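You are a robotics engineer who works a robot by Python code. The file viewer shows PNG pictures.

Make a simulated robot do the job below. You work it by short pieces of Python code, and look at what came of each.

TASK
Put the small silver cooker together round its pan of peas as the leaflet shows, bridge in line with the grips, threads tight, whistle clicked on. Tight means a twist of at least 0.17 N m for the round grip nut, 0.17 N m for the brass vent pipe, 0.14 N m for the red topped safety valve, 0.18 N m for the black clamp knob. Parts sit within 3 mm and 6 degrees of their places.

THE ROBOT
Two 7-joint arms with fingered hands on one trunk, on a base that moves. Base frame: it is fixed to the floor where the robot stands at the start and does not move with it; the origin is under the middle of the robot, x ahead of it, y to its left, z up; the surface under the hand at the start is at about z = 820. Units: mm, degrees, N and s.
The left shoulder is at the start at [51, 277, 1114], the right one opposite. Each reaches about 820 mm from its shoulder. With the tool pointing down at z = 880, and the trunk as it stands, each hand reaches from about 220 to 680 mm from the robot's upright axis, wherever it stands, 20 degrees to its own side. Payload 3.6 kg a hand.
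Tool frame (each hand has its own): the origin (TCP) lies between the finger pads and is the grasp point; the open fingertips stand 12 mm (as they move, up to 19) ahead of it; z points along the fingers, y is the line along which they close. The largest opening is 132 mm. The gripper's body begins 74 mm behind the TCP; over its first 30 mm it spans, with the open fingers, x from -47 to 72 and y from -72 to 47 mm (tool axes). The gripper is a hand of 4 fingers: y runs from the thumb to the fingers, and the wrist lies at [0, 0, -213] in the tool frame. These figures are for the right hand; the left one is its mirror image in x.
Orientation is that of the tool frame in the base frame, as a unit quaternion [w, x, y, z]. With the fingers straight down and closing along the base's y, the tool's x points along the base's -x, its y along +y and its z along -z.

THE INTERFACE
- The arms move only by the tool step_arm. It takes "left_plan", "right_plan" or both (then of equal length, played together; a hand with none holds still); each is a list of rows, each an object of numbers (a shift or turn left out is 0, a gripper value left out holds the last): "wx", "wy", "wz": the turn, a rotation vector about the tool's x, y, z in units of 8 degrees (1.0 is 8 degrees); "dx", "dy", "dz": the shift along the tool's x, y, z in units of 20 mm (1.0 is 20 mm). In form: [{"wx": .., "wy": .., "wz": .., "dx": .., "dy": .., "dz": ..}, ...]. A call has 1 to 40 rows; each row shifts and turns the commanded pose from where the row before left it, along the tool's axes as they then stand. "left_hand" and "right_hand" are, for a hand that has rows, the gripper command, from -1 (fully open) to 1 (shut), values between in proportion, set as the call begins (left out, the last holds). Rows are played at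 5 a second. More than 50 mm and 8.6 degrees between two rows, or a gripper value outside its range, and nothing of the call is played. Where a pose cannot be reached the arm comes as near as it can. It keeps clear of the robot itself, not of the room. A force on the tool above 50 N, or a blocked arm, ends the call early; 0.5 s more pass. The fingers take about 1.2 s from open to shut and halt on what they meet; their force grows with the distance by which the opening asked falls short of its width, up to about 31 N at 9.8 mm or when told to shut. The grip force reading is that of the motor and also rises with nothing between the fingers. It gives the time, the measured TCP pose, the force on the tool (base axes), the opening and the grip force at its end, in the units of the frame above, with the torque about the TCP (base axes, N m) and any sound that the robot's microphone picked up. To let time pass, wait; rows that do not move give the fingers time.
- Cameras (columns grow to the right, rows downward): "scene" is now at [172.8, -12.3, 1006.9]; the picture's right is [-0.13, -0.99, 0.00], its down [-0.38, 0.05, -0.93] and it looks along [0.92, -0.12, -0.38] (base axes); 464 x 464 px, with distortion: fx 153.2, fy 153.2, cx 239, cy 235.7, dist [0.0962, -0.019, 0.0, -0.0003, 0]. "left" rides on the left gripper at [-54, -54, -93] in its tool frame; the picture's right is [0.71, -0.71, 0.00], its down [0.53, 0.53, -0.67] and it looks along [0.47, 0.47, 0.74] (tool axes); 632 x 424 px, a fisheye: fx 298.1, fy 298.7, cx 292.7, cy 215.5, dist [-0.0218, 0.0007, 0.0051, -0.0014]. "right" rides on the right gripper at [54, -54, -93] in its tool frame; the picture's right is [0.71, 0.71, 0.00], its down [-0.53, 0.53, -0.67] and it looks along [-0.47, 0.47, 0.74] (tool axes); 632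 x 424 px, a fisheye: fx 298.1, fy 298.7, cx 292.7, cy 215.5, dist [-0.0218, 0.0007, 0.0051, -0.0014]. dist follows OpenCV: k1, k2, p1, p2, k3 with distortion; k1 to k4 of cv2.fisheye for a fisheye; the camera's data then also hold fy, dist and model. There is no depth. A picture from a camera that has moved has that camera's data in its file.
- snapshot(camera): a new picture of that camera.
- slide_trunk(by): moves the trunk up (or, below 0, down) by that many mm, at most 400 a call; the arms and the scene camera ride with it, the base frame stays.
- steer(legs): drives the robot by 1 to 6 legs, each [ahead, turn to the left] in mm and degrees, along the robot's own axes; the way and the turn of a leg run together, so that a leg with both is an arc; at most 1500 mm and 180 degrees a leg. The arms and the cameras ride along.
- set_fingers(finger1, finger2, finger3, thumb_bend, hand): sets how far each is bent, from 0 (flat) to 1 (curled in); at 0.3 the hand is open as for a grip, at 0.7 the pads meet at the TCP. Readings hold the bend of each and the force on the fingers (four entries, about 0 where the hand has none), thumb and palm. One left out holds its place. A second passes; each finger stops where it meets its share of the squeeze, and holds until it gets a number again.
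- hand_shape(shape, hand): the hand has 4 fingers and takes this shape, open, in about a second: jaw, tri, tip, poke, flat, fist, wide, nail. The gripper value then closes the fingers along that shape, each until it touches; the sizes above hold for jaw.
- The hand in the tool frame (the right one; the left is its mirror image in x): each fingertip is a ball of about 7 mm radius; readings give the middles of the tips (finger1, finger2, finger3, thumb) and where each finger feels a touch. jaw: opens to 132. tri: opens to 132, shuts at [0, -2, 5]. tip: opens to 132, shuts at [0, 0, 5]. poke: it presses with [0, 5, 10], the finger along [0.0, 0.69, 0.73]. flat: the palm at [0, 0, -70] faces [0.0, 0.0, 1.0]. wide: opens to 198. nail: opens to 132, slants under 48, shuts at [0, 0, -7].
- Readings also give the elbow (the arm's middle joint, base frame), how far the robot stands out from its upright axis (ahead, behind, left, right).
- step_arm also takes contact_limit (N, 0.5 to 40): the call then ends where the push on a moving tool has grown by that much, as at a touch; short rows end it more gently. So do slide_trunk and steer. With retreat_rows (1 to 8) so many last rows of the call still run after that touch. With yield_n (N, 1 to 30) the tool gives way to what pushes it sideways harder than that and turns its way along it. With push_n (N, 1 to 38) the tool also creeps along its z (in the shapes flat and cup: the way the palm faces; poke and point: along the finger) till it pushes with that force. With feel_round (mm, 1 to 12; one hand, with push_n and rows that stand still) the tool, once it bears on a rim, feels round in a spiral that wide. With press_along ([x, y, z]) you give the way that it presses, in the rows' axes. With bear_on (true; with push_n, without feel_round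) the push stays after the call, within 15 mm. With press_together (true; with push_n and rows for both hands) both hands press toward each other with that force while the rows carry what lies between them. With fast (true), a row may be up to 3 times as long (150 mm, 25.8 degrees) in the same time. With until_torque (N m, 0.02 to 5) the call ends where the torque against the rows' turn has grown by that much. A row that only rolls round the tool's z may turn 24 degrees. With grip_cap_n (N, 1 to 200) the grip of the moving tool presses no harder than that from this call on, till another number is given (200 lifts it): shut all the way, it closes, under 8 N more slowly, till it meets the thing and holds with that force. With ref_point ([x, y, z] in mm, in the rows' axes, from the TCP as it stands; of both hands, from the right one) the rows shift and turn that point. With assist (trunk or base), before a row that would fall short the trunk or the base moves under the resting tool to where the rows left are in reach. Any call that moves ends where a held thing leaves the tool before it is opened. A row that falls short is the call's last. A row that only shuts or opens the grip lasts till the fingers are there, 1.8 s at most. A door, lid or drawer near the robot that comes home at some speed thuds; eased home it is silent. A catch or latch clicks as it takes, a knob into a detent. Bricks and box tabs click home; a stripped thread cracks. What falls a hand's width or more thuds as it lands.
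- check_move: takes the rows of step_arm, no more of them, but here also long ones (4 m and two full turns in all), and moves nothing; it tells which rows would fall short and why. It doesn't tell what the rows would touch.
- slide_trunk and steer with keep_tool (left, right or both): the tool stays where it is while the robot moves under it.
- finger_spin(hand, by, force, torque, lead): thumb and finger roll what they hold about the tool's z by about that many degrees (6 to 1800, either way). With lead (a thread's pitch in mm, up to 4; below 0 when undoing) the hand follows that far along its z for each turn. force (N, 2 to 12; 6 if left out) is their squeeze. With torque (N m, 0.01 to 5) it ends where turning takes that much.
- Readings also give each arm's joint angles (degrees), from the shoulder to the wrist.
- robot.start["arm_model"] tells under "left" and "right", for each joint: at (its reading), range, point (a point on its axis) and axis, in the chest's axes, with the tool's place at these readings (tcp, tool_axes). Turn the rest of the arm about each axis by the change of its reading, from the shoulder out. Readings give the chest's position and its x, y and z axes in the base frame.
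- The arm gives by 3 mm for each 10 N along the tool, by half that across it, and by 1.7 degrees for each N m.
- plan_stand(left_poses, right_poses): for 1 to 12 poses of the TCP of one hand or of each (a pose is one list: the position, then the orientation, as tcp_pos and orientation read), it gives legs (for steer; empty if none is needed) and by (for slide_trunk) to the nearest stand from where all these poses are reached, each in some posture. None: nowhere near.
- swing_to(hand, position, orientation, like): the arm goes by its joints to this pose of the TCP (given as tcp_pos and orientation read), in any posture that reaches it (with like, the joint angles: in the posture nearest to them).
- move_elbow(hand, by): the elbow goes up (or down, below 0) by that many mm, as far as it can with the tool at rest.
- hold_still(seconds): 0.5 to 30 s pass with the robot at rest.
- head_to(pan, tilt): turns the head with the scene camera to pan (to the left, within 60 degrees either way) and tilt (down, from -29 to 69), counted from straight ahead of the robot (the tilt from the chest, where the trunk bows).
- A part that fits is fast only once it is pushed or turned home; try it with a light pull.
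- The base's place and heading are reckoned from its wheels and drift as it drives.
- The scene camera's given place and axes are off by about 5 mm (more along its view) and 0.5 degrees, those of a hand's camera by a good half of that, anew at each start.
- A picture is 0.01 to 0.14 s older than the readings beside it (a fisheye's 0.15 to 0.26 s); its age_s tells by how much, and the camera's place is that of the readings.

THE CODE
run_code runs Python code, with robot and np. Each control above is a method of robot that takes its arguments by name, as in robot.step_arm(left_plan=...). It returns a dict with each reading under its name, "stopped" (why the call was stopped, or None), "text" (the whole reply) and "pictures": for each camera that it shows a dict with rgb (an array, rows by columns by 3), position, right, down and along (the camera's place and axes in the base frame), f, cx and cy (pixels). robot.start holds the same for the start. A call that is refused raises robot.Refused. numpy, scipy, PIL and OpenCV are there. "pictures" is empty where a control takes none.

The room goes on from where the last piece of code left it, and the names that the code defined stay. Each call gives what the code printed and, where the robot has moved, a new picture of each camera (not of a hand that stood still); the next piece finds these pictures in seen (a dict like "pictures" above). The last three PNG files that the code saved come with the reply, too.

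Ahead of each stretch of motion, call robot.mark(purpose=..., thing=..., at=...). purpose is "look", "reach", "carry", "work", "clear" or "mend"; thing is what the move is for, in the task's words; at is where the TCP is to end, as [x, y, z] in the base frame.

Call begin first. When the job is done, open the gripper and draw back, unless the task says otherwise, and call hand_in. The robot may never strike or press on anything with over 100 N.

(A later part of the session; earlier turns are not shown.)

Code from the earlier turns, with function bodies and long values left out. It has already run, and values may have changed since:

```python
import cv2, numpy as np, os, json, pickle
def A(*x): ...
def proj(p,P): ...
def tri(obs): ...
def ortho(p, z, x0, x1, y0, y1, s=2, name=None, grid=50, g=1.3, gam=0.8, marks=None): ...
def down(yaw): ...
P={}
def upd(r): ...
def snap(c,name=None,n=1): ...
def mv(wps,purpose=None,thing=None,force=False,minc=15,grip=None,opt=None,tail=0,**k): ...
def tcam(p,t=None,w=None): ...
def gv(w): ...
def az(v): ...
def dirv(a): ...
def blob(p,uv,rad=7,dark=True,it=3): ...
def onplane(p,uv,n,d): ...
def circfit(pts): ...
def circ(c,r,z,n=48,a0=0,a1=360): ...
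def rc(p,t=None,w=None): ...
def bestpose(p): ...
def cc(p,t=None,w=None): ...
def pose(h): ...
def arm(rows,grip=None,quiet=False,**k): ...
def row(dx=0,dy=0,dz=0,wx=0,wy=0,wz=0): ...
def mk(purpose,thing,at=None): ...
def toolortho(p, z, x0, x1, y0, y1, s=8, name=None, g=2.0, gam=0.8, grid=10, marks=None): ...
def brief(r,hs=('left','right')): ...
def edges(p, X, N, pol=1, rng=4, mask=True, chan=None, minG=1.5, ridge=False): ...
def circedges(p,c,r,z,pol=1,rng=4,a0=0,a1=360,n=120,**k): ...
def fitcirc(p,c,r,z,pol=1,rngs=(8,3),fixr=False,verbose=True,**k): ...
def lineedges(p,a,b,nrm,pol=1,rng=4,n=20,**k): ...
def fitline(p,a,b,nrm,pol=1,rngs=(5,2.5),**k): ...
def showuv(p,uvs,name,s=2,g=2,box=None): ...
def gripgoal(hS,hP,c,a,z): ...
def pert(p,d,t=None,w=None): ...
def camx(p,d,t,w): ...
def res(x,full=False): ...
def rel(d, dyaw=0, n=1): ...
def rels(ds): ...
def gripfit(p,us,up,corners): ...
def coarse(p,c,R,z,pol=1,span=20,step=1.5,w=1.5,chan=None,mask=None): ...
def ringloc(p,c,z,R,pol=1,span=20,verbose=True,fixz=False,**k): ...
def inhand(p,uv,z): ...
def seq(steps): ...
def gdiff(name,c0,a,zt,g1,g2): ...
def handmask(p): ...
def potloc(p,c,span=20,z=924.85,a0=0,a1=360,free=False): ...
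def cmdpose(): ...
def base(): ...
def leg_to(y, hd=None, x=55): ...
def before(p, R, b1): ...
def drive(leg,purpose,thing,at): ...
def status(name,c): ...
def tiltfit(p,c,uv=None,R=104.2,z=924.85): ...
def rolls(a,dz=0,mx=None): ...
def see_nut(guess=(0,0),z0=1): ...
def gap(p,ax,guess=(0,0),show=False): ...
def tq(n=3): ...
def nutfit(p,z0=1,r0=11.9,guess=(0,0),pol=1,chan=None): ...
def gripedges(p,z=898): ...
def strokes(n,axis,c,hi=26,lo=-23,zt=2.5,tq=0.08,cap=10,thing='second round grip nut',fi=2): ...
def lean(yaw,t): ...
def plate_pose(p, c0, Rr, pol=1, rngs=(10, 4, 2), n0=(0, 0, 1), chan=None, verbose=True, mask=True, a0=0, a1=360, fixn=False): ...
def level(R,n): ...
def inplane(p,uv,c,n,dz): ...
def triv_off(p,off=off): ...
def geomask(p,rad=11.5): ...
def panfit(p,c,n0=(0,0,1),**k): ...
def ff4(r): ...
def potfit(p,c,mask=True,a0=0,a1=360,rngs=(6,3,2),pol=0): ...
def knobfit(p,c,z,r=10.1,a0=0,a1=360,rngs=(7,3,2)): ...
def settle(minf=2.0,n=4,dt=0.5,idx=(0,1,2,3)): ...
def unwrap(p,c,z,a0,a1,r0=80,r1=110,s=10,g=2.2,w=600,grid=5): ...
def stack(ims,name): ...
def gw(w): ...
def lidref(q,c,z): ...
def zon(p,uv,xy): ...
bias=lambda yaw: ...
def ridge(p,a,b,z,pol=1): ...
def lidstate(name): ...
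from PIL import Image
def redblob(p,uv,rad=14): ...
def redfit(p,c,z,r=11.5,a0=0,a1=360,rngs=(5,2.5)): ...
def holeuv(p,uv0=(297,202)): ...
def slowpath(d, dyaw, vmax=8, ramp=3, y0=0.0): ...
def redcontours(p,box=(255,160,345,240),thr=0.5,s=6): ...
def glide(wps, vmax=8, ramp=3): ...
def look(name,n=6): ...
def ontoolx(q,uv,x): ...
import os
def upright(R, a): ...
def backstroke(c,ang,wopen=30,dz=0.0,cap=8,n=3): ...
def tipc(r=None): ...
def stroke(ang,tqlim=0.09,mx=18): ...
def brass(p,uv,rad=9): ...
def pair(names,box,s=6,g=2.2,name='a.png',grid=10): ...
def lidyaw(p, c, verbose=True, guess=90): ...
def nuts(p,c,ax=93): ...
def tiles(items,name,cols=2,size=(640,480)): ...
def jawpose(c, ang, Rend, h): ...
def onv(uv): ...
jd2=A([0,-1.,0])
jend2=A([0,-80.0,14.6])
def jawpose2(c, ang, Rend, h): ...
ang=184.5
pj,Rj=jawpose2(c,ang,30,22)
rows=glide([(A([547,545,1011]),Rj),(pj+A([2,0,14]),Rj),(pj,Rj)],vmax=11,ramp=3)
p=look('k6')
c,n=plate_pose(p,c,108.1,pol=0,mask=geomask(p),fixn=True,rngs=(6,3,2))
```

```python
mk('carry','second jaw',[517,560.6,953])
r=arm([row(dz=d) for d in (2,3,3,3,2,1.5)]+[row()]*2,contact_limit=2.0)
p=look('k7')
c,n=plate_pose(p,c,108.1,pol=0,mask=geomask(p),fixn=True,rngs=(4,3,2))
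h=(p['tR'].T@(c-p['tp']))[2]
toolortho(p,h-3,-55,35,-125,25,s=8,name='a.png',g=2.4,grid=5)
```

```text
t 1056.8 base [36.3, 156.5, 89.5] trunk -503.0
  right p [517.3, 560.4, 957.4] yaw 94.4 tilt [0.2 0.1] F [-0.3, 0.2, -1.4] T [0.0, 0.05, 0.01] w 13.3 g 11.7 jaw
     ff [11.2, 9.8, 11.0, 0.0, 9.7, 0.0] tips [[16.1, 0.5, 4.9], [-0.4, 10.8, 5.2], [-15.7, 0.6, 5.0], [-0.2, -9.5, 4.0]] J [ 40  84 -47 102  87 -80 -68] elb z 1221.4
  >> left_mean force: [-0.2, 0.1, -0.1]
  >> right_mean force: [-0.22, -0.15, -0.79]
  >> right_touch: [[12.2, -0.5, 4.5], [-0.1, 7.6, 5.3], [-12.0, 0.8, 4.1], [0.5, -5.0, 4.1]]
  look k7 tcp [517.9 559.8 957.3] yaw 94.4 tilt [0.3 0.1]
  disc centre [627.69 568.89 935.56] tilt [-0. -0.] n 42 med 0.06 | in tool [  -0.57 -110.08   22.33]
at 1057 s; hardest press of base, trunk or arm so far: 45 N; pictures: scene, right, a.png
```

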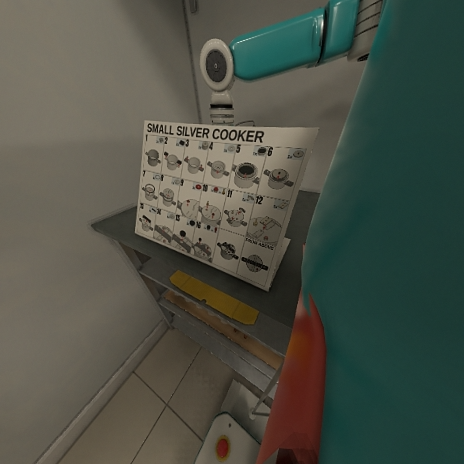

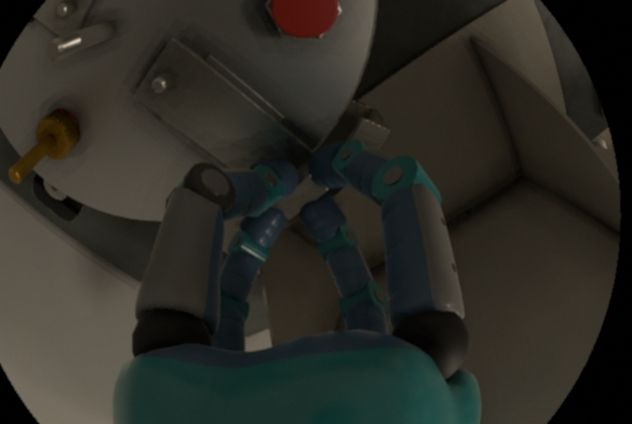

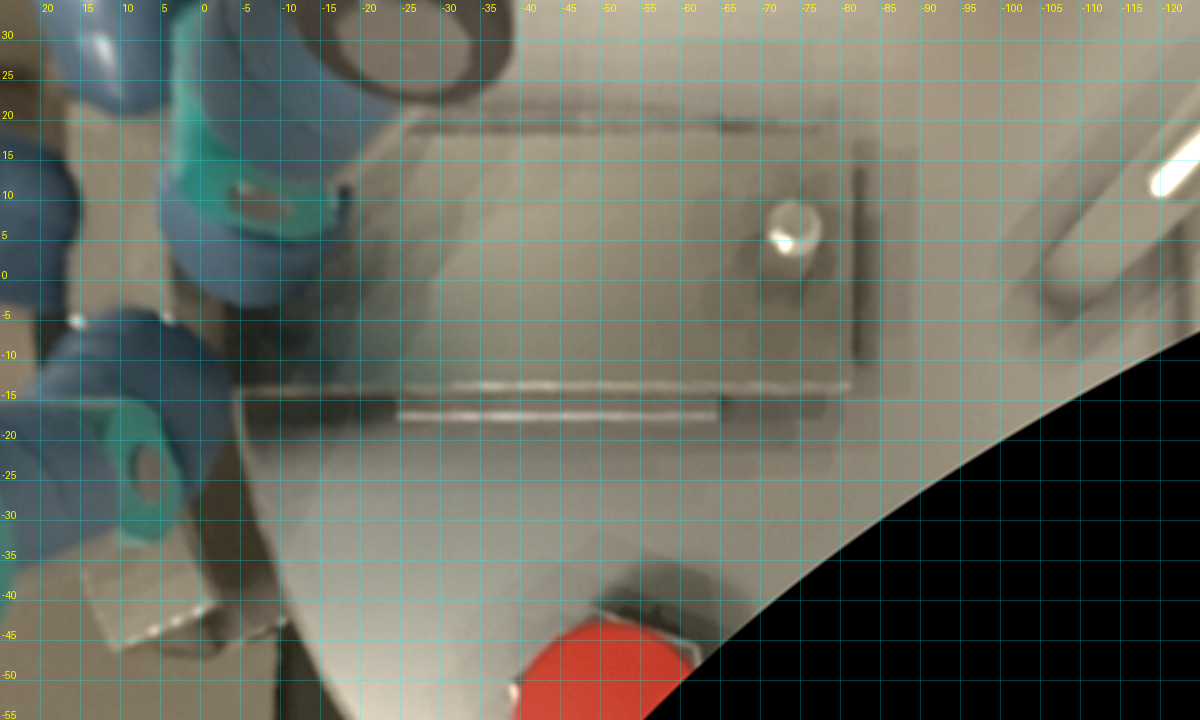

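```python
r=arm([row(dx=-0.8,dz=0.6),row(),row(dz=1),row(dz=1),row(dz=1),row(dz=1),row(dz=1),row(dz=1)],contact_limit=1.8)
p=look('k8')
c,n=plate_pose(p,c,108.1,pol=0,mask=geomask(p),fixn=True,rngs=(4,3,2))
h=(p['tR'].T@(c-p['tp']))[2]
toolortho(p,h-3,-55,35,-125,25,s=8,name='a.png',g=2.4,grid=5)
```

```text
t 1058.9 base [36.3, 156.5, 89.4] trunk -503.0
  right p [516.0, 561.0, 950.7] yaw 94.4 tilt [0.2 0. ] F [0.0, 0.3, -0.4] T [0.02, -0.01, 0.0] w 13.3 g 11.9 jaw
     ff [11.1, 9.8, 11.0, 0.0, 9.7, 0.1] tips [[16.1, 0.5, 4.9], [-0.4, 10.8, 5.2], [-15.7, 0.6, 5.0], [-0.2, -9.5, 4.0]] J [ 39  84 -47 102  86 -80 -68] elb z 1219.4
  >> right_touch: [[12.2, -0.6, 4.7], [0.3, 7.0, 5.4], [-11.7, -0.4, 5.0], [0.6, -5.4, 3.1]]
  look k8 tcp [516.6 560.6 951.3] yaw 94.4 tilt [0.3 0. ]
  disc centre [626.97 568.41 935.46] tilt [-0. -0.] n 35 med 0.07 | in tool [   0.68 -110.53   16.4 ]
at 1059 s; hardest press of base, trunk or arm so far: 45 N; pictures: scene, right, a.png
```

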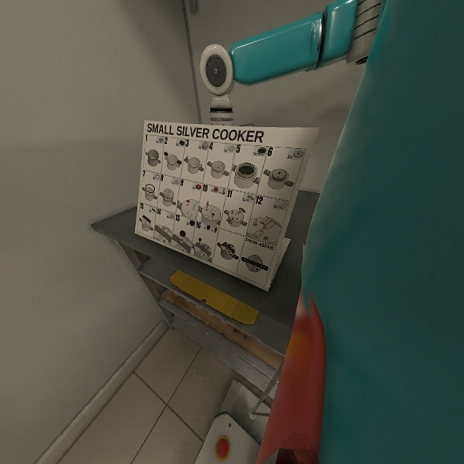

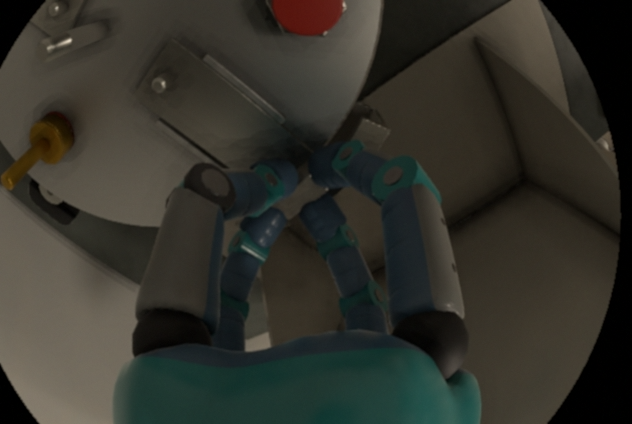

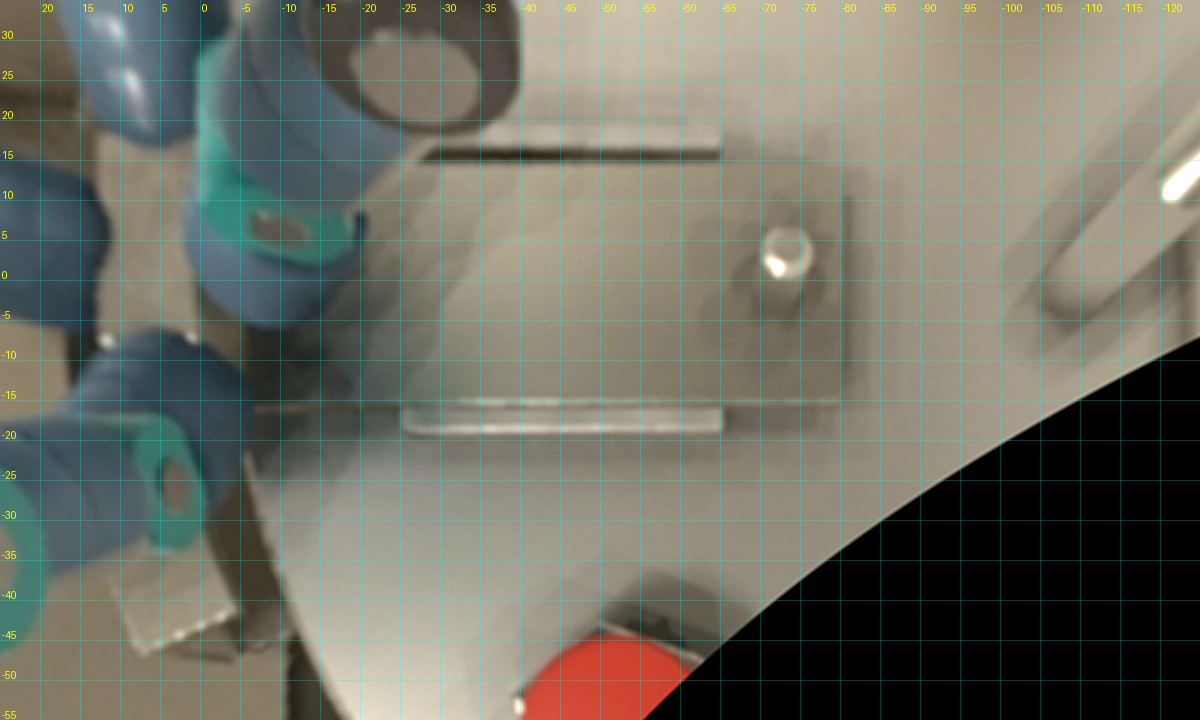

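```python
r=arm([row(dz=0.6)]*5,contact_limit=1.5)
r=upd(robot.hold_still(seconds=0.5)); print(r['right_mean force'])
p=look('k9')
c,n=plate_pose(p,c,108.1,pol=0,mask=geomask(p),fixn=True,rngs=(4,3,2))
for k in ['j7','j8','j9','j10']:
    q=P[k]; print(k,q['tp']); plate_pose(q,A([621.5,558.5,935.5]),108.1,pol=0,mask=geomask(q),fixn=True,rngs=(6,3,2))
```

```text
t 1059.9 base [36.3, 156.5, 89.4] trunk -503.0
  right p [515.6, 560.5, 950.4] yaw 94.4 tilt [0.2 0.1] F [-0.1, 0.3, 1.5] T [-0.03, 0.0, 0.01] w 13.5 g 11.3 jaw
     ff [11.3, 11.0, 11.8, 0.0, 10.5, 0.0] tips [[16.1, 0.5, 4.9], [-0.1, 10.8, 4.2], [-15.7, -0.3, 3.1], [-0.2, -9.5, 4.0]] J [ 39  84 -47 102  86 -80 -68] elb z 1220.8
  >> right_touch: [[11.8, 0.3, 4.7], [0.0, 7.2, 4.8], [-11.6, 0.2, 3.9], [0.1, -5.1, 4.0]]
  >> stopped in row 2 (right hand): the force on the tool changed by as much as was asked; the commanded pose now lies on the row's line, as far along as the tool got
[-0.06, 0.57, 1.64]
  look k9 tcp [516.4 560.  951.4] yaw 94.4 tilt [0.3 0.1]
  disc centre [627.1  568.27 935.7 ] tilt [-0. -0.] n 36 med 0.07 | in tool [   0.23 -110.93   16.22]
j7 [731.38 568.17 956.19]
  disc centre [622.35 559.75 935.47] tilt [0. 0.] n 41 med 0.10 | in tool [109.4   -0.06  20.48]
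j8 [730.59 568.34 954.93]
  disc centre [621.94 559.07 935.78] tilt [0. 0.] n 42 med 0.10 | in tool [109.07  -0.98  18.93]
j9 [731.37 568.39 953.79]
  disc centre [622.11 559.11 935.21] tilt [0. 0.] n 41 med 0.10 | in tool [109.65  -0.96  18.57]
j10 [714.87 566.74 952.  ]
  disc centre [620.16 558.19 934.76] tilt [0. 0.] n 37 med 0.08 | in tool [95.12 -1.48 17.02]
at 1060 s; hardest press of base, trunk or arm so far: 45 N; pictures: scene
```

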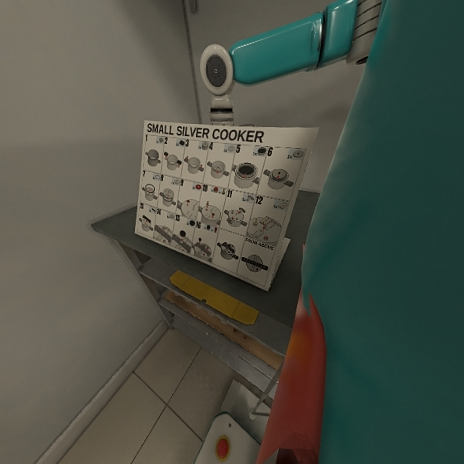

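```python
mk('work','second jaw',[532,561.5,951.5])
r=arm([row(dy=-1.0,dz=-0.4)]+[row(dy=-1.5)]*8+[row(dy=-1.0)],contact_limit=2.5)
r=upd(robot.hold_still(seconds=0.5)); print(r['right_mean force'])
p=look('k10')
c,n=plate_pose(p,c,108.1,pol=0,mask=geomask(p),fixn=True,rngs=(4,3,2))
h=(p['tR'].T@(c-p['tp']))[2]
toolortho(p,h-3,-55,35,-125,25,s=8,name='a.png',g=2.4,grid=5)
```

```text
t 1063.1 base [36.3, 156.5, 89.4] trunk -503.0
  right p [529.6, 560.9, 949.7] yaw 94.4 tilt [0.2 0.1] F [0.6, 0.4, 2.3] T [-0.01, -0.02, 0.01] w 13.5 g 11.7 jaw
     ff [11.2, 10.0, 11.4, 0.0, 10.3, 0.0] tips [[16.1, 0.5, 4.9], [-0.1, 10.8, 4.2], [-16.2, 0.0, 5.0], [-0.2, -9.5, 4.0]] J [ 39  84 -47 100  87 -79 -71] elb z 1221.8
  >> right_touch: [[11.9, -0.1, 5.3], [0.3, 6.5, 4.6], [-12.1, -0.1, 4.5], [-0.2, -5.3, 4.3]]
  >> stopped in row 10 (right hand): the force on the tool changed by as much as was asked; the commanded pose now lies on the row's line, as far along as the tool got
[0.5, 0.3, 1.91]
  look k10 tcp [529.9 560.9 951.1] yaw 94.4 tilt [0.3 0.1]
  disc centre [627.81 568.83 934.95] tilt [-0.  0.] n 34 med 0.09 | in tool [ -0.36 -98.13  16.7 ]
at 1064 s; hardest press of base, trunk or arm so far: 45 N; pictures: scene, right, a.png
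```

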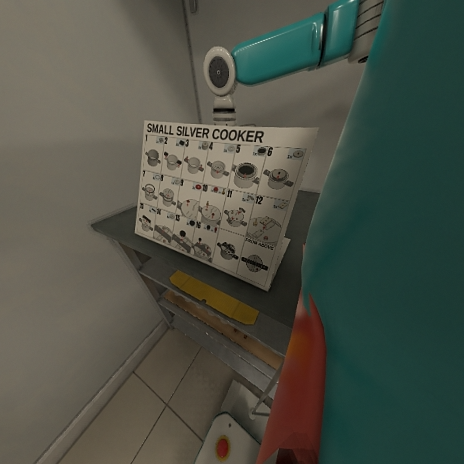

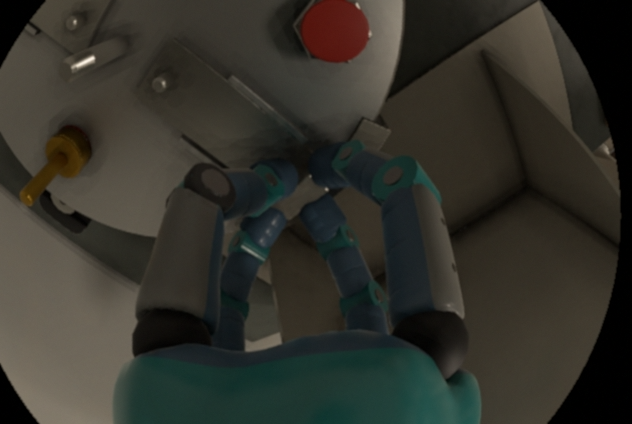

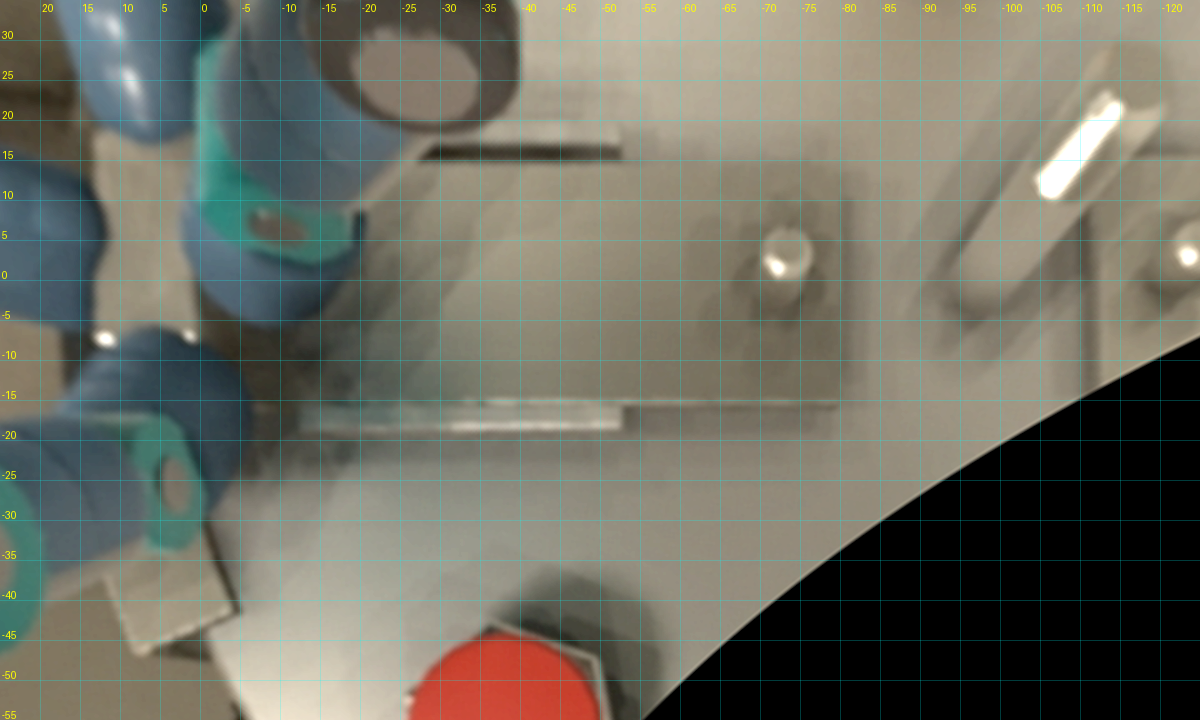

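```python
for k in ['sv0','sv1','sv2','sv3','sv4','sv5','k1','k2','k4']:
    print(k,P[k]['position'].round(0),proj(P[k],A([380,-165,841.])).round(0))
ortho(P['sv0'],841,330,440,-220,-100,s=8,name='a.png',grid=10,g=1.3)
ortho(P['sv1'],841,330,440,-220,-100,s=8,name='b.png',grid=10,g=1.3)
ortho(P['s16'],841,330,440,-220,-100,s=8,name='c.png',grid=10,g=1.1)
```

```text
sv0 [ 626. -299. 1110.] [487. 159.]
sv1 [ 362. -386.  990.] [271. 290.]
sv2 [ 359. -382.  940.] [267. 339.]
sv3 [ 359. -381.  940.] [267. 338.]
sv4 [ 361. -381.  964.] [270. 313.]
sv5 [ 359. -382.  942.] [267. 337.]
k1 [ 477. -118.  997.] [101. -29.]
k2 [ 476. -117.  961.] [ 61. -27.]
k4 [ 476. -120.  999.] [108. -35.]
at 1064 s; hardest press of base, trunk or arm so far: 45 N; pictures: a.png, b.png, c.png
```

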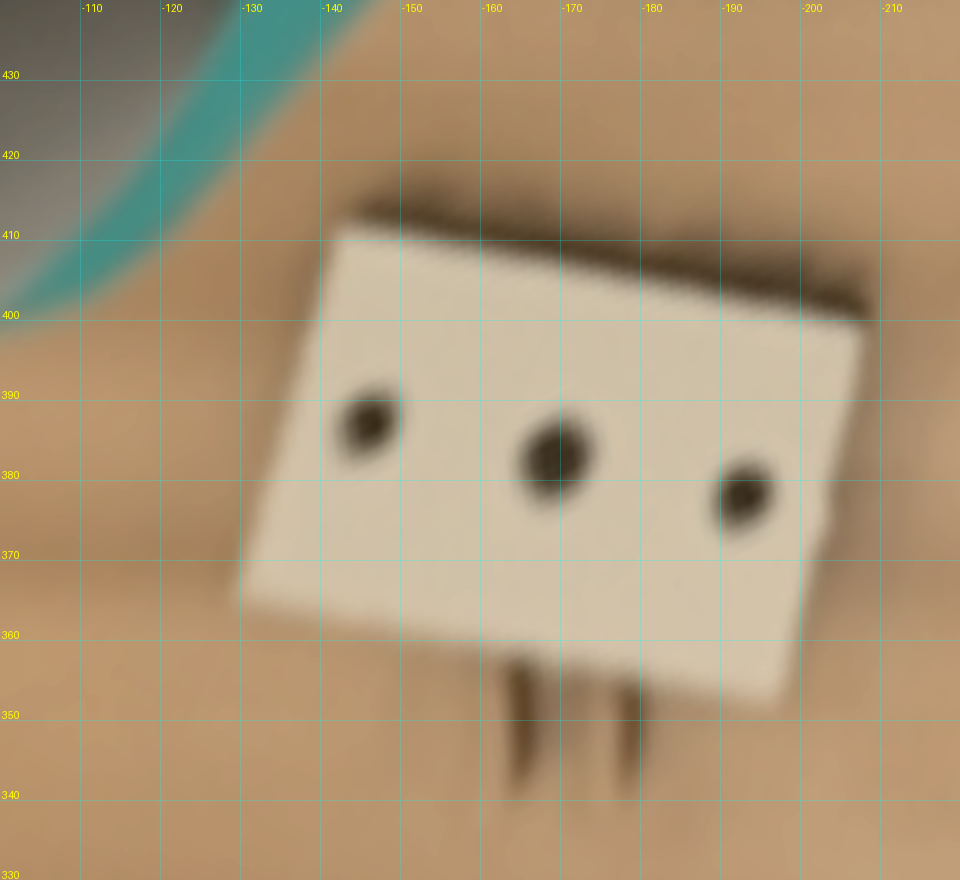

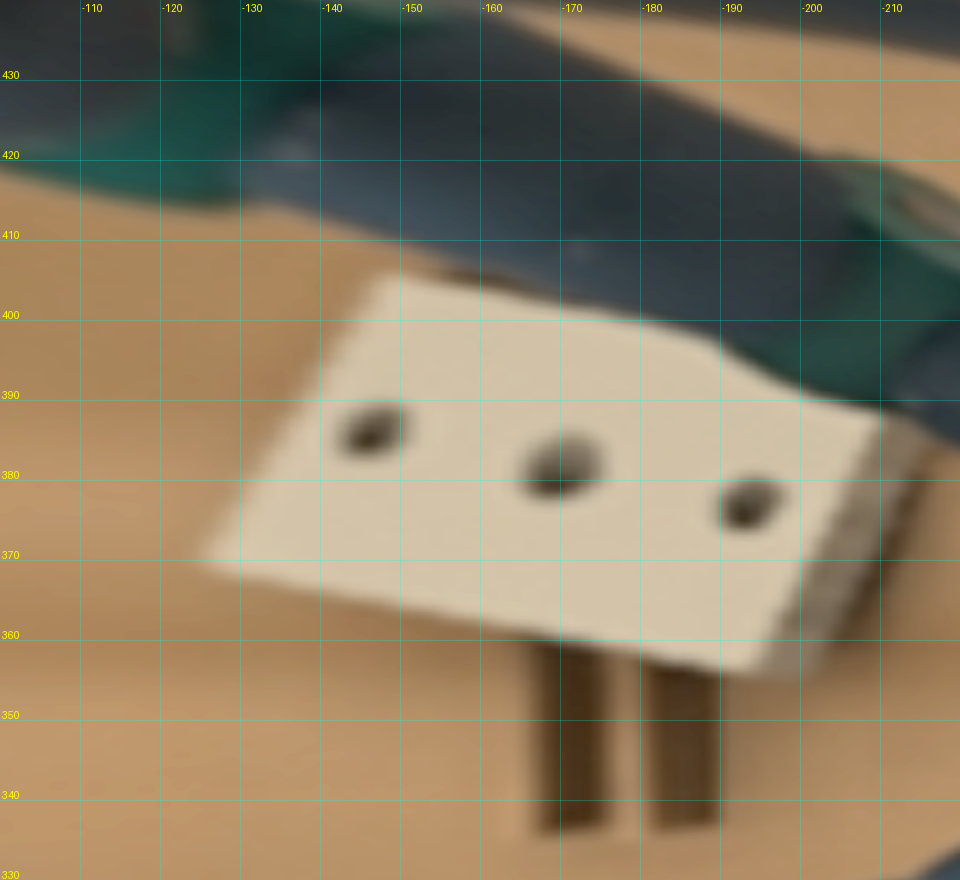

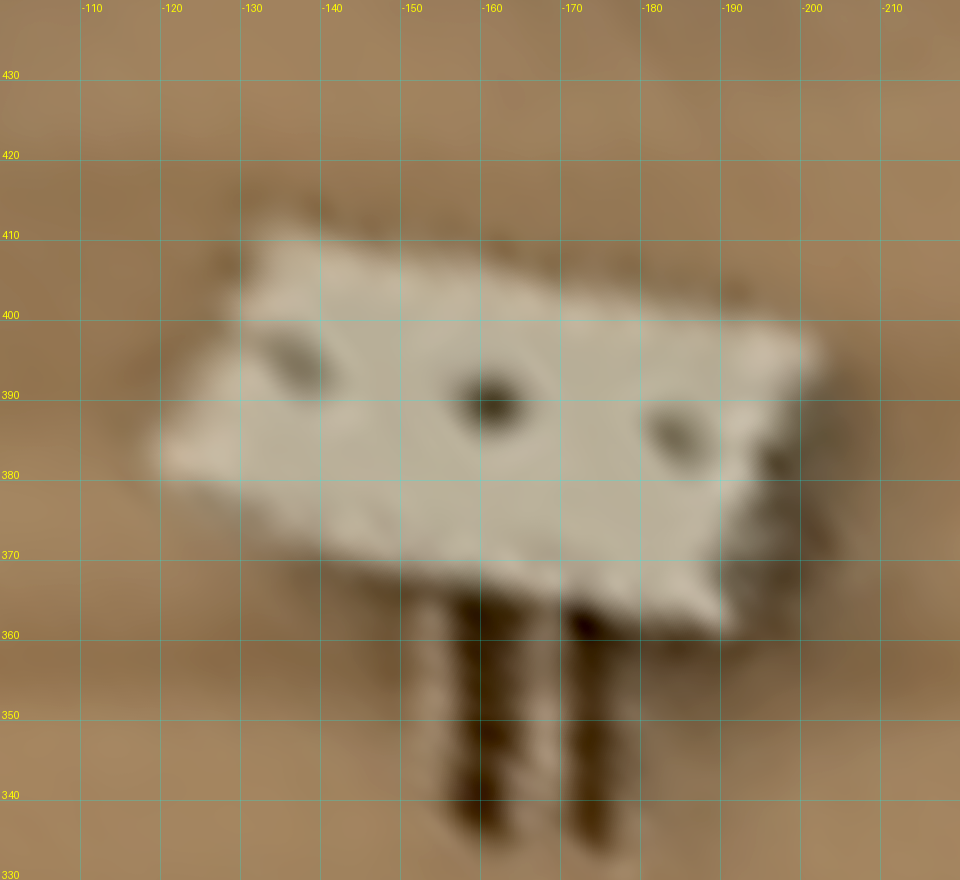

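```python
r=arm([row(dy=-0.9,dz=-0.3),row(dy=-0.9),row(),row()],contact_limit=3)
p=look('k11')
c,n=plate_pose(p,c,108.1,pol=0,mask=geomask(p),fixn=True,rngs=(4,3,2))
h=(p['tR'].T@(c-p['tp']))[2]
toolortho(p,h-10.5,-30,30,-135,-50,s=12,name='a.png',g=2.4,grid=5)
```

```text
t 1064.9 base [36.3, 156.5, 89.4] trunk -503.0
  right p [531.1, 560.6, 950.0] yaw 94.4 tilt [0.2 0. ] F [0.2, -0.2, -0.6] T [-0.07, 0.0, -0.05] w 13.5 g 11.3 jaw
     ff [11.5, 10.1, 11.5, 0.1, 9.9, 0.1] tips [[16.1, 0.5, 4.9], [-0.1, 10.8, 4.2], [-15.8, 0.0, 4.1], [-0.2, -9.5, 4.0]] J [ 39  84 -47 100  87 -79 -71] elb z 1218.6
  >> left_mean force: [0.09, -0.08, 0.29]
  >> right_mean force: [-0.15, 0.04, 0.0]
  >> right_touch: [[12.4, -0.6, 4.9], [0.3, 6.9, 3.2], [-12.1, -0.8, 4.1], [-0.5, -5.0, 4.0]]
  look k11 tcp [531.2 560.9 950.6] yaw 94.4 tilt [0.3 0. ]
  disc centre [627.9  568.8  934.22] tilt [-0.  0.] n 34 med 0.07 | in tool [ -0.56 -96.94  16.86]
at 1065 s; hardest press of base, trunk or arm so far: 45 N; pictures: scene, a.png
```

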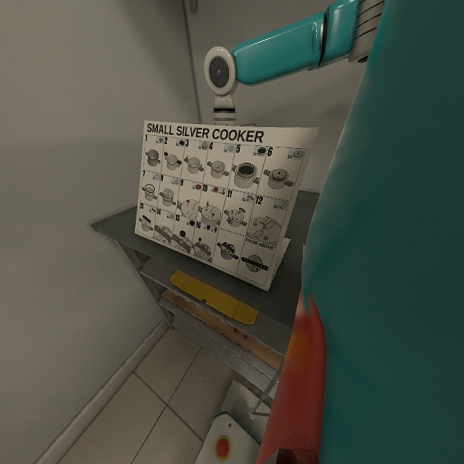

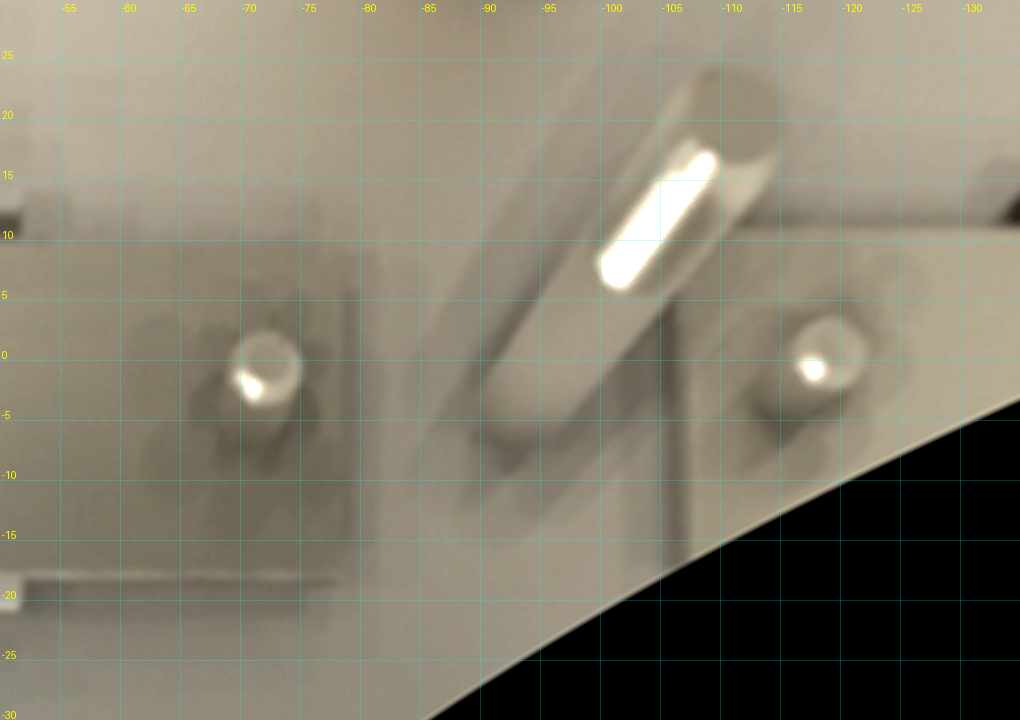

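```python
mk('clear','second jaw',[590,545,1010])
r=arm([row()]*3,grip=gv(32),quiet=True); print(r['stopped'],ff4(r),r['right_width'])
p0,R0=pose('right')
r=arm(glide([(p0+A([0,0,24]),R0),(A([550,553,1000]),down(92)),(A([592,545,1012]),down(85))],vmax=12,ramp=2)+[row()]*2)
p=look('k12')
c,n=plate_pose(p,c,108.1,pol=0,mask=geomask(p),fixn=True,rngs=(6,3,2))
ortho(p,c[2]+3,490,770,430,710,s=3.8,name='a.png',grid=20,g=2.2)
for a,b in [((411.5,-142.5),(406,-148)),((351.5,-197.5),(356,-194)),((365,-129.5),(370,-125)),((382.5,-169.5),(381.5,-170)),((387,-146),(386,-146.5)),((378,-193),(377,-193.7))]:
    print(tri([(P['sv0'],proj(P['sv0'],A([*a,841.]))),(P['sv1'],proj(P['sv1'],A([*b,841.])))]))
```

```text
None [0.1 0.1 0.3 0. ] 33.4
t 1069.2 base [36.3, 156.5, 89.4] trunk -503.0
  right p [593.8, 546.3, 1012.7] yaw 84.9 tilt [-0.1 -0.2] F [-0.2, 0.7, -0.6] T [0.03, 0.02, 0.02] w 32.2 g 0.1 jaw
     ff [0.1, 0.1, 0.1, 0.0, 0.0, 0.0] tips [[23.0, 0.2, 4.8], [-0.1, 22.0, 4.6], [-21.6, 0.0, 4.5], [-0.1, -22.0, 4.9]] J [ 38  94 -43  94  96 -82 -74] elb z 1260.9
  >> left_mean force: [0.58, -0.26, -0.33]
  >> right_mean force: [-0.2, -0.09, 0.0]
  look k12 tcp [ 594.1  546.  1012.8] yaw 85.0 tilt [-0.2 -0.2]
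  disc centre [628.52 567.91 935.51] tilt [-0. -0.] n 49 med 0.09 | in tool [-25.14 -32.52  77.15]
(array([ 407.49, -139.59,  835.84]), [0.08, 0.1])
(array([ 356.08, -199.26,  845.28]), [0.15, 0.23])
(array([ 369.66, -132.56,  845.54]), [0.17, 0.22])
(array([ 381.65, -169.02,  840.2 ]), [0.09, 0.13])
(array([ 386.17, -145.45,  840.22]), [0.1, 0.13])
(array([ 377.11, -192.6 ,  840.09]), [0.04, 0.06])
at 1069 s; hardest press of base, trunk or arm so far: 45 N; pictures: scene, right, a.png
```

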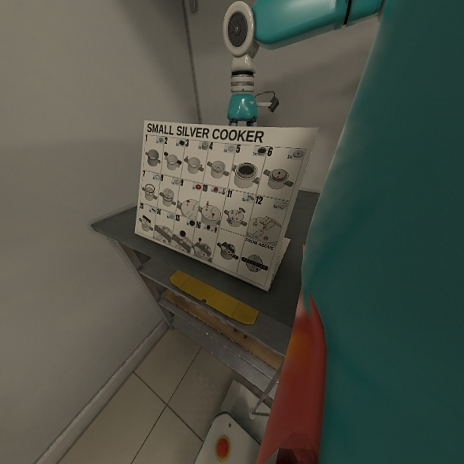

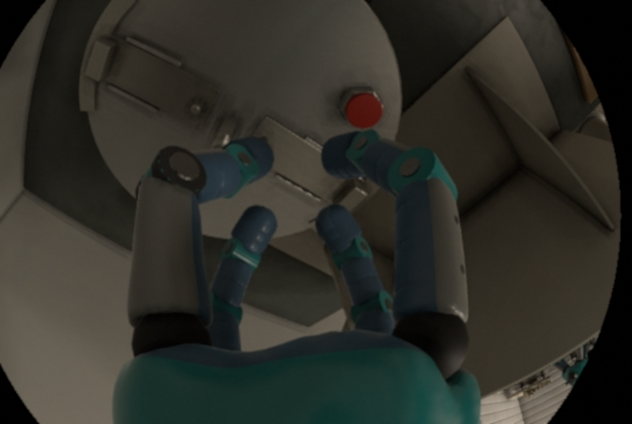

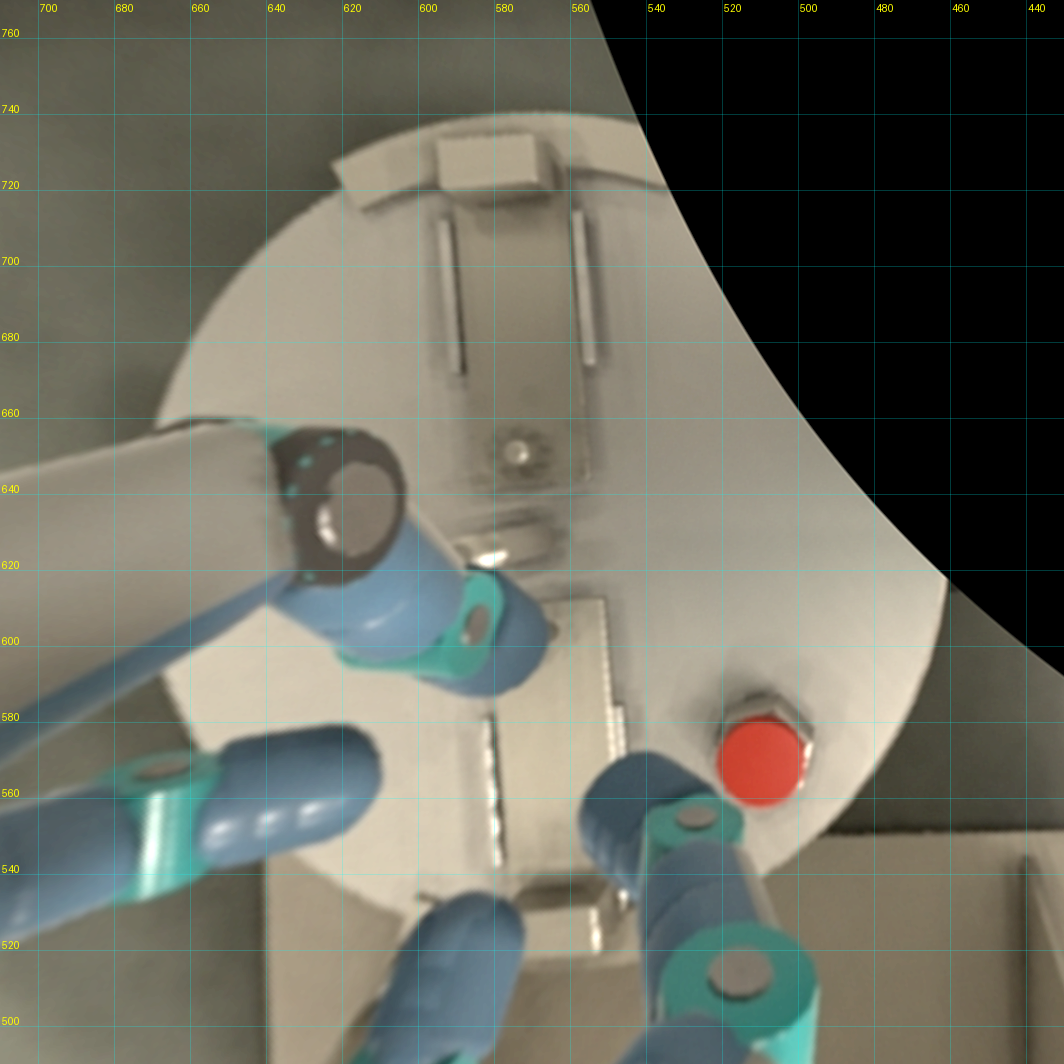

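```python
ims=[]
names=[k for k in P if (lambda q: (lambda uv: 10<uv[0]<q['rgb'].shape[1]-10 and 10<uv[1]<q['rgb'].shape[0]-10 and (A([375,-165,841.])-q['position'])@q['along']>0 and np.linalg.norm(A([375,-165,841.])-q['position'])<480)(proj(q,A([375,-165,841.]))))(P[k])]
print(names)
sel=names[::max(1,len(names)//12)][:12]; print(sel)
W=Image.new('RGB',(4*360,3*360))
from PIL import ImageDraw
for i,k in enumerate(sel):
    ortho(P[k],840,315,435,-230,-110,s=3,name='t.png',grid=20,g=1.2); im=Image.open('t.png').copy(); ImageDraw.Draw(im).text((5,340),k,fill='red'); W.paste(im,(360*(i%4),360*(i//4)))
os.remove('t.png'); W.save('a.png')
```

```text
['s0_scene', 's0_right', 's3', 's5', 'gA1', 'gA5', 'gB1', 'gB2', 'gB3', 'gB4', 'n1a', 'n1b', 'n1c', 'n1d', 'b3', 'n2a', 'n2b', 'n2c', 'n2d', 'n2e', 't0', 's6', 't1', 's7', 't2', 't3', 's8', 't4', 't5', 't6', 't7', 't8', 't9', 't10', 't11', 't12', 't13', 't14', 't15', 'pn0', 'pn7', 'pn8', 'pn9', 'pn10', 'pn11', 'pl0', 'g0', 's11', 'sv0', 'sv1', 'sv2', 'sv3', 'sv4', 'sv5', 'sv6', 's14', 's16']
['s0_scene', 'gA1', 'gB3', 'n1c', 'n2b', 't0', 't2', 't5', 't9', 't13', 'pn7', 'pn11']
at 1069 s; hardest press of base, trunk or arm so far: 45 N; pictures: a.png
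```

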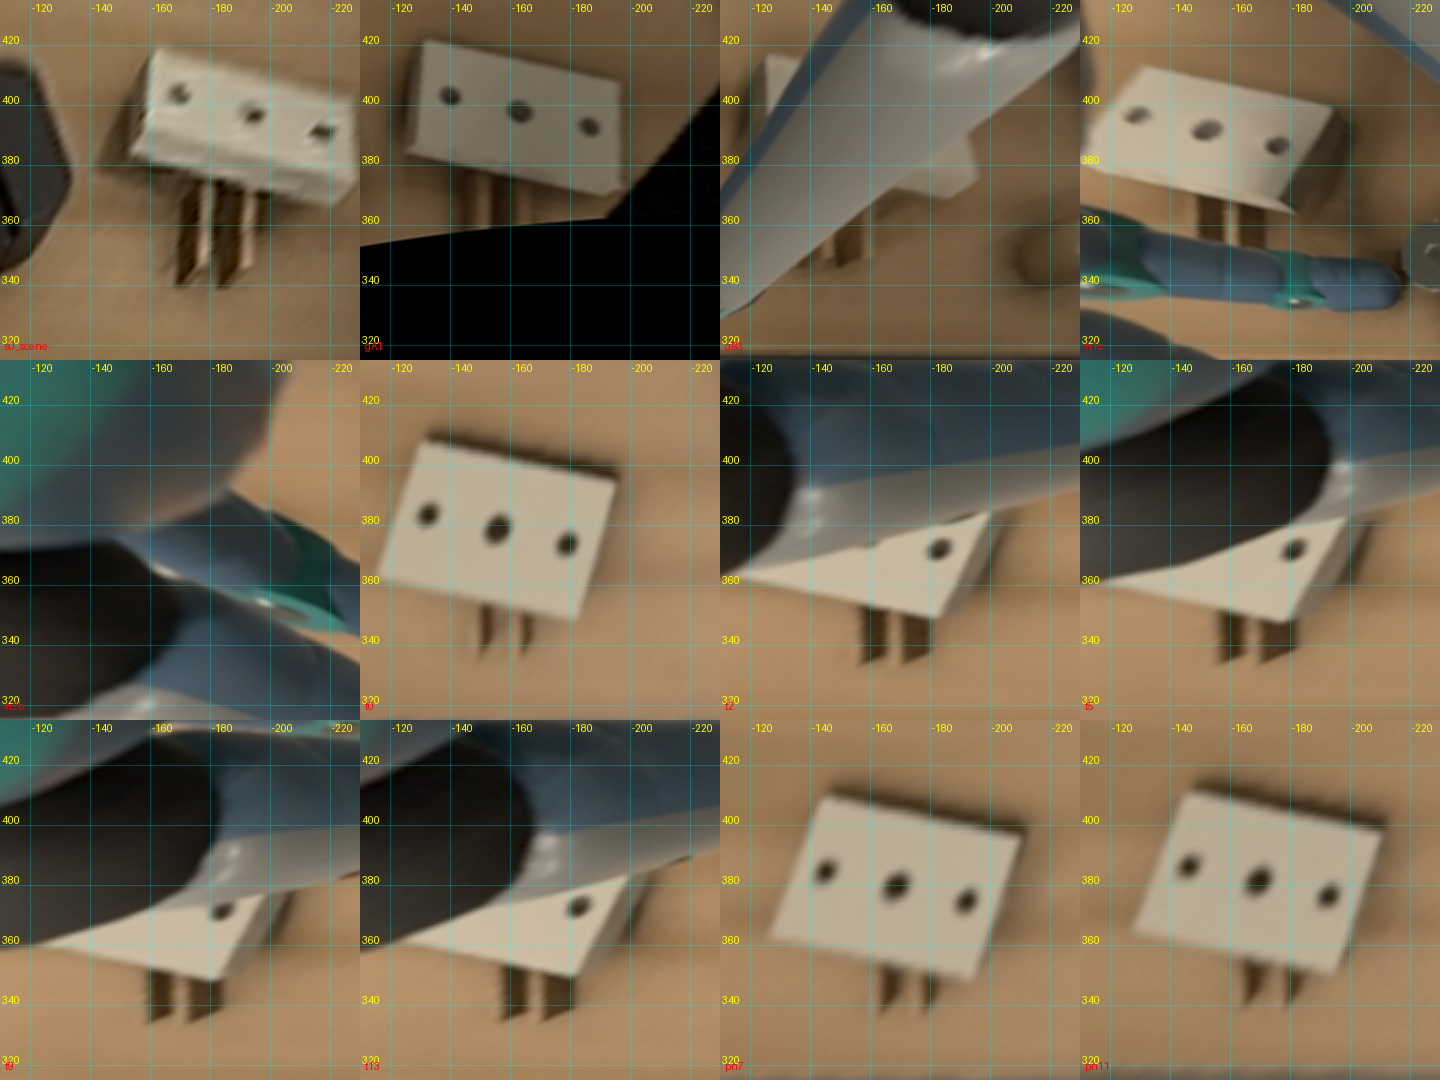

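```python
leg,e=leg_to(-525,x=40); print(leg,e)
r=drive(leg,'reach','link plate',[595,-135,1012])
upd(robot.hold_still(seconds=0.5))
s=snap('scene','s17',6); p=look('l0')
ortho(s,840,330,440,-220,-100,s=6,name='a.png',grid=10,g=1.1)
ortho(p,840,330,440,-220,-100,s=6,name='b.png',grid=10,g=1.3)
```

```text
[-681.5, 1.7999999999999972] [  39.87 -524.99   91.2 ]
t 1073.2 base [38.9, -557.2, 91.8] trunk -503.0
  right p [579.5, -145.5, 1013.2] yaw 87.2 tilt [-0.1 -0.2] F [0.8, 0.6, 0.8] T [-0.02, 0.01, -0.01] w 32.2 g 0.2 jaw
     ff [0.0, 0.1, 0.0, 0.0, 0.0, 0.1] tips [[23.0, 0.2, 4.8], [-0.1, 22.0, 4.6], [-21.6, 0.0, 4.5], [-0.1, -22.0, 4.9]] J [ 38  94 -43  94  96 -82 -74] elb z 1262.3
  look l0 tcp [ 579.5 -145.1 1012.1] yaw 87.3 tilt [-0.1 -0.2]
at 1074 s; hardest press of base, trunk or arm so far: 45 N; pictures: scene, right, left, a.png, b.png
```

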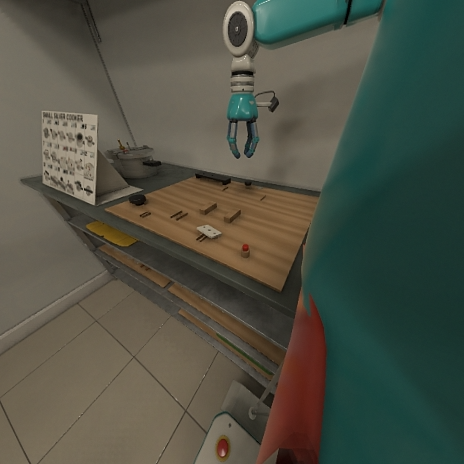

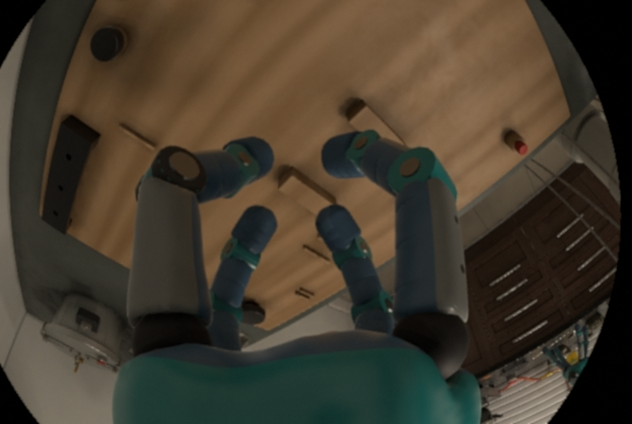

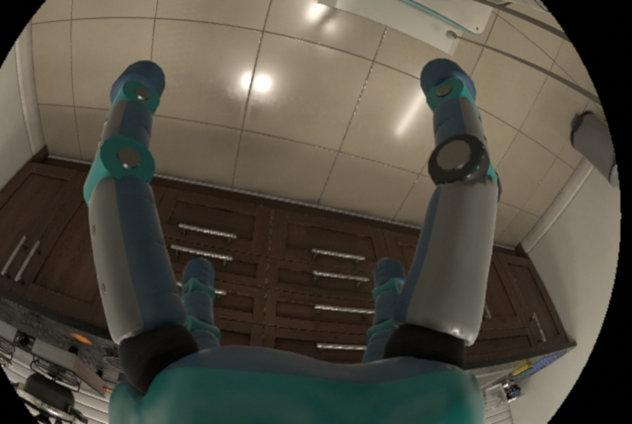

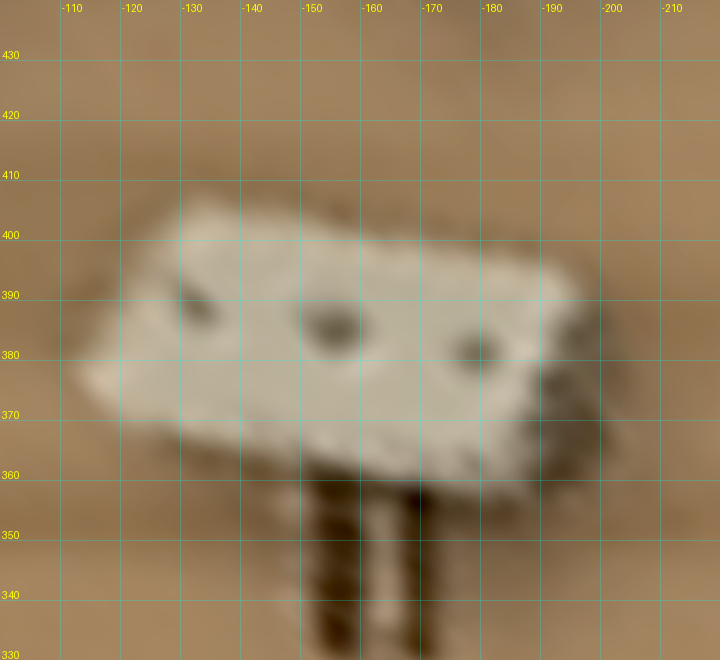

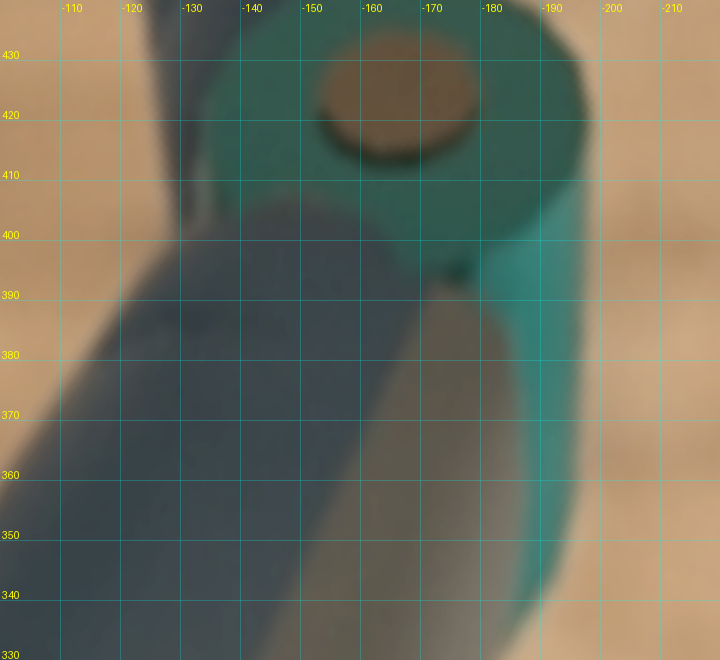

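```python
mk('reach','link plate',[380,-160,895])
r=upd(robot.hand_shape(shape='tip',hand='right')); print(r['right_fingertips'])
r=mv([(A([470,-155,955]),down(25)),(A([380,-160,895]),down(-17))],'reach','link plate',grip=gv(84),tail=2)
p=look('l1')
ortho(p,840.3,320,500,-240,-90,s=6,name='a.png',grid=10,g=1.3)
```

```text
[[90.1, -0.5, -3.9], [0.6, 71.4, 5.8], [-92.8, 0.5, -7.0], [0.0, -72.7, 5.0]]
clear: shelf 167 leaflet arm 378 hand 343 | elbow z 1153..1260 end [ 582. -362. 1154.] J [ 38.  70. -51. 113.  72. -83.  68.] err 0.0
t 1078.9 base [36.8, -553.9, 91.7] trunk -503.0
  right p [378.7, -161.8, 896.2] yaw -17.1 tilt [-0.1  0.2] F [-0.5, -0.6, -0.1] T [-0.01, 0.02, -0.03] w 83.5 g 0.1 tip
     ff [0.0, 0.0, 0.0, 0.0, 0.0, 0.0] tips [[92.8, 0.2, -7.3], [0.0, 47.8, 5.0], [-96.0, -0.5, -8.5], [0.1, -49.5, 4.4]] J [ 38  70 -51 114  72 -82  68] elb z 1155.6
  >> left_mean force: [0.22, 0.05, 0.43]
  >> right_mean force: [0.12, -0.14, -0.12]
  look l1 tcp [ 379.2 -162.1  895.6] yaw -17.1 tilt [-0.1  0.2]
at 1079 s; hardest press of base, trunk or arm so far: 45 N; pictures: scene, right, a.png
```

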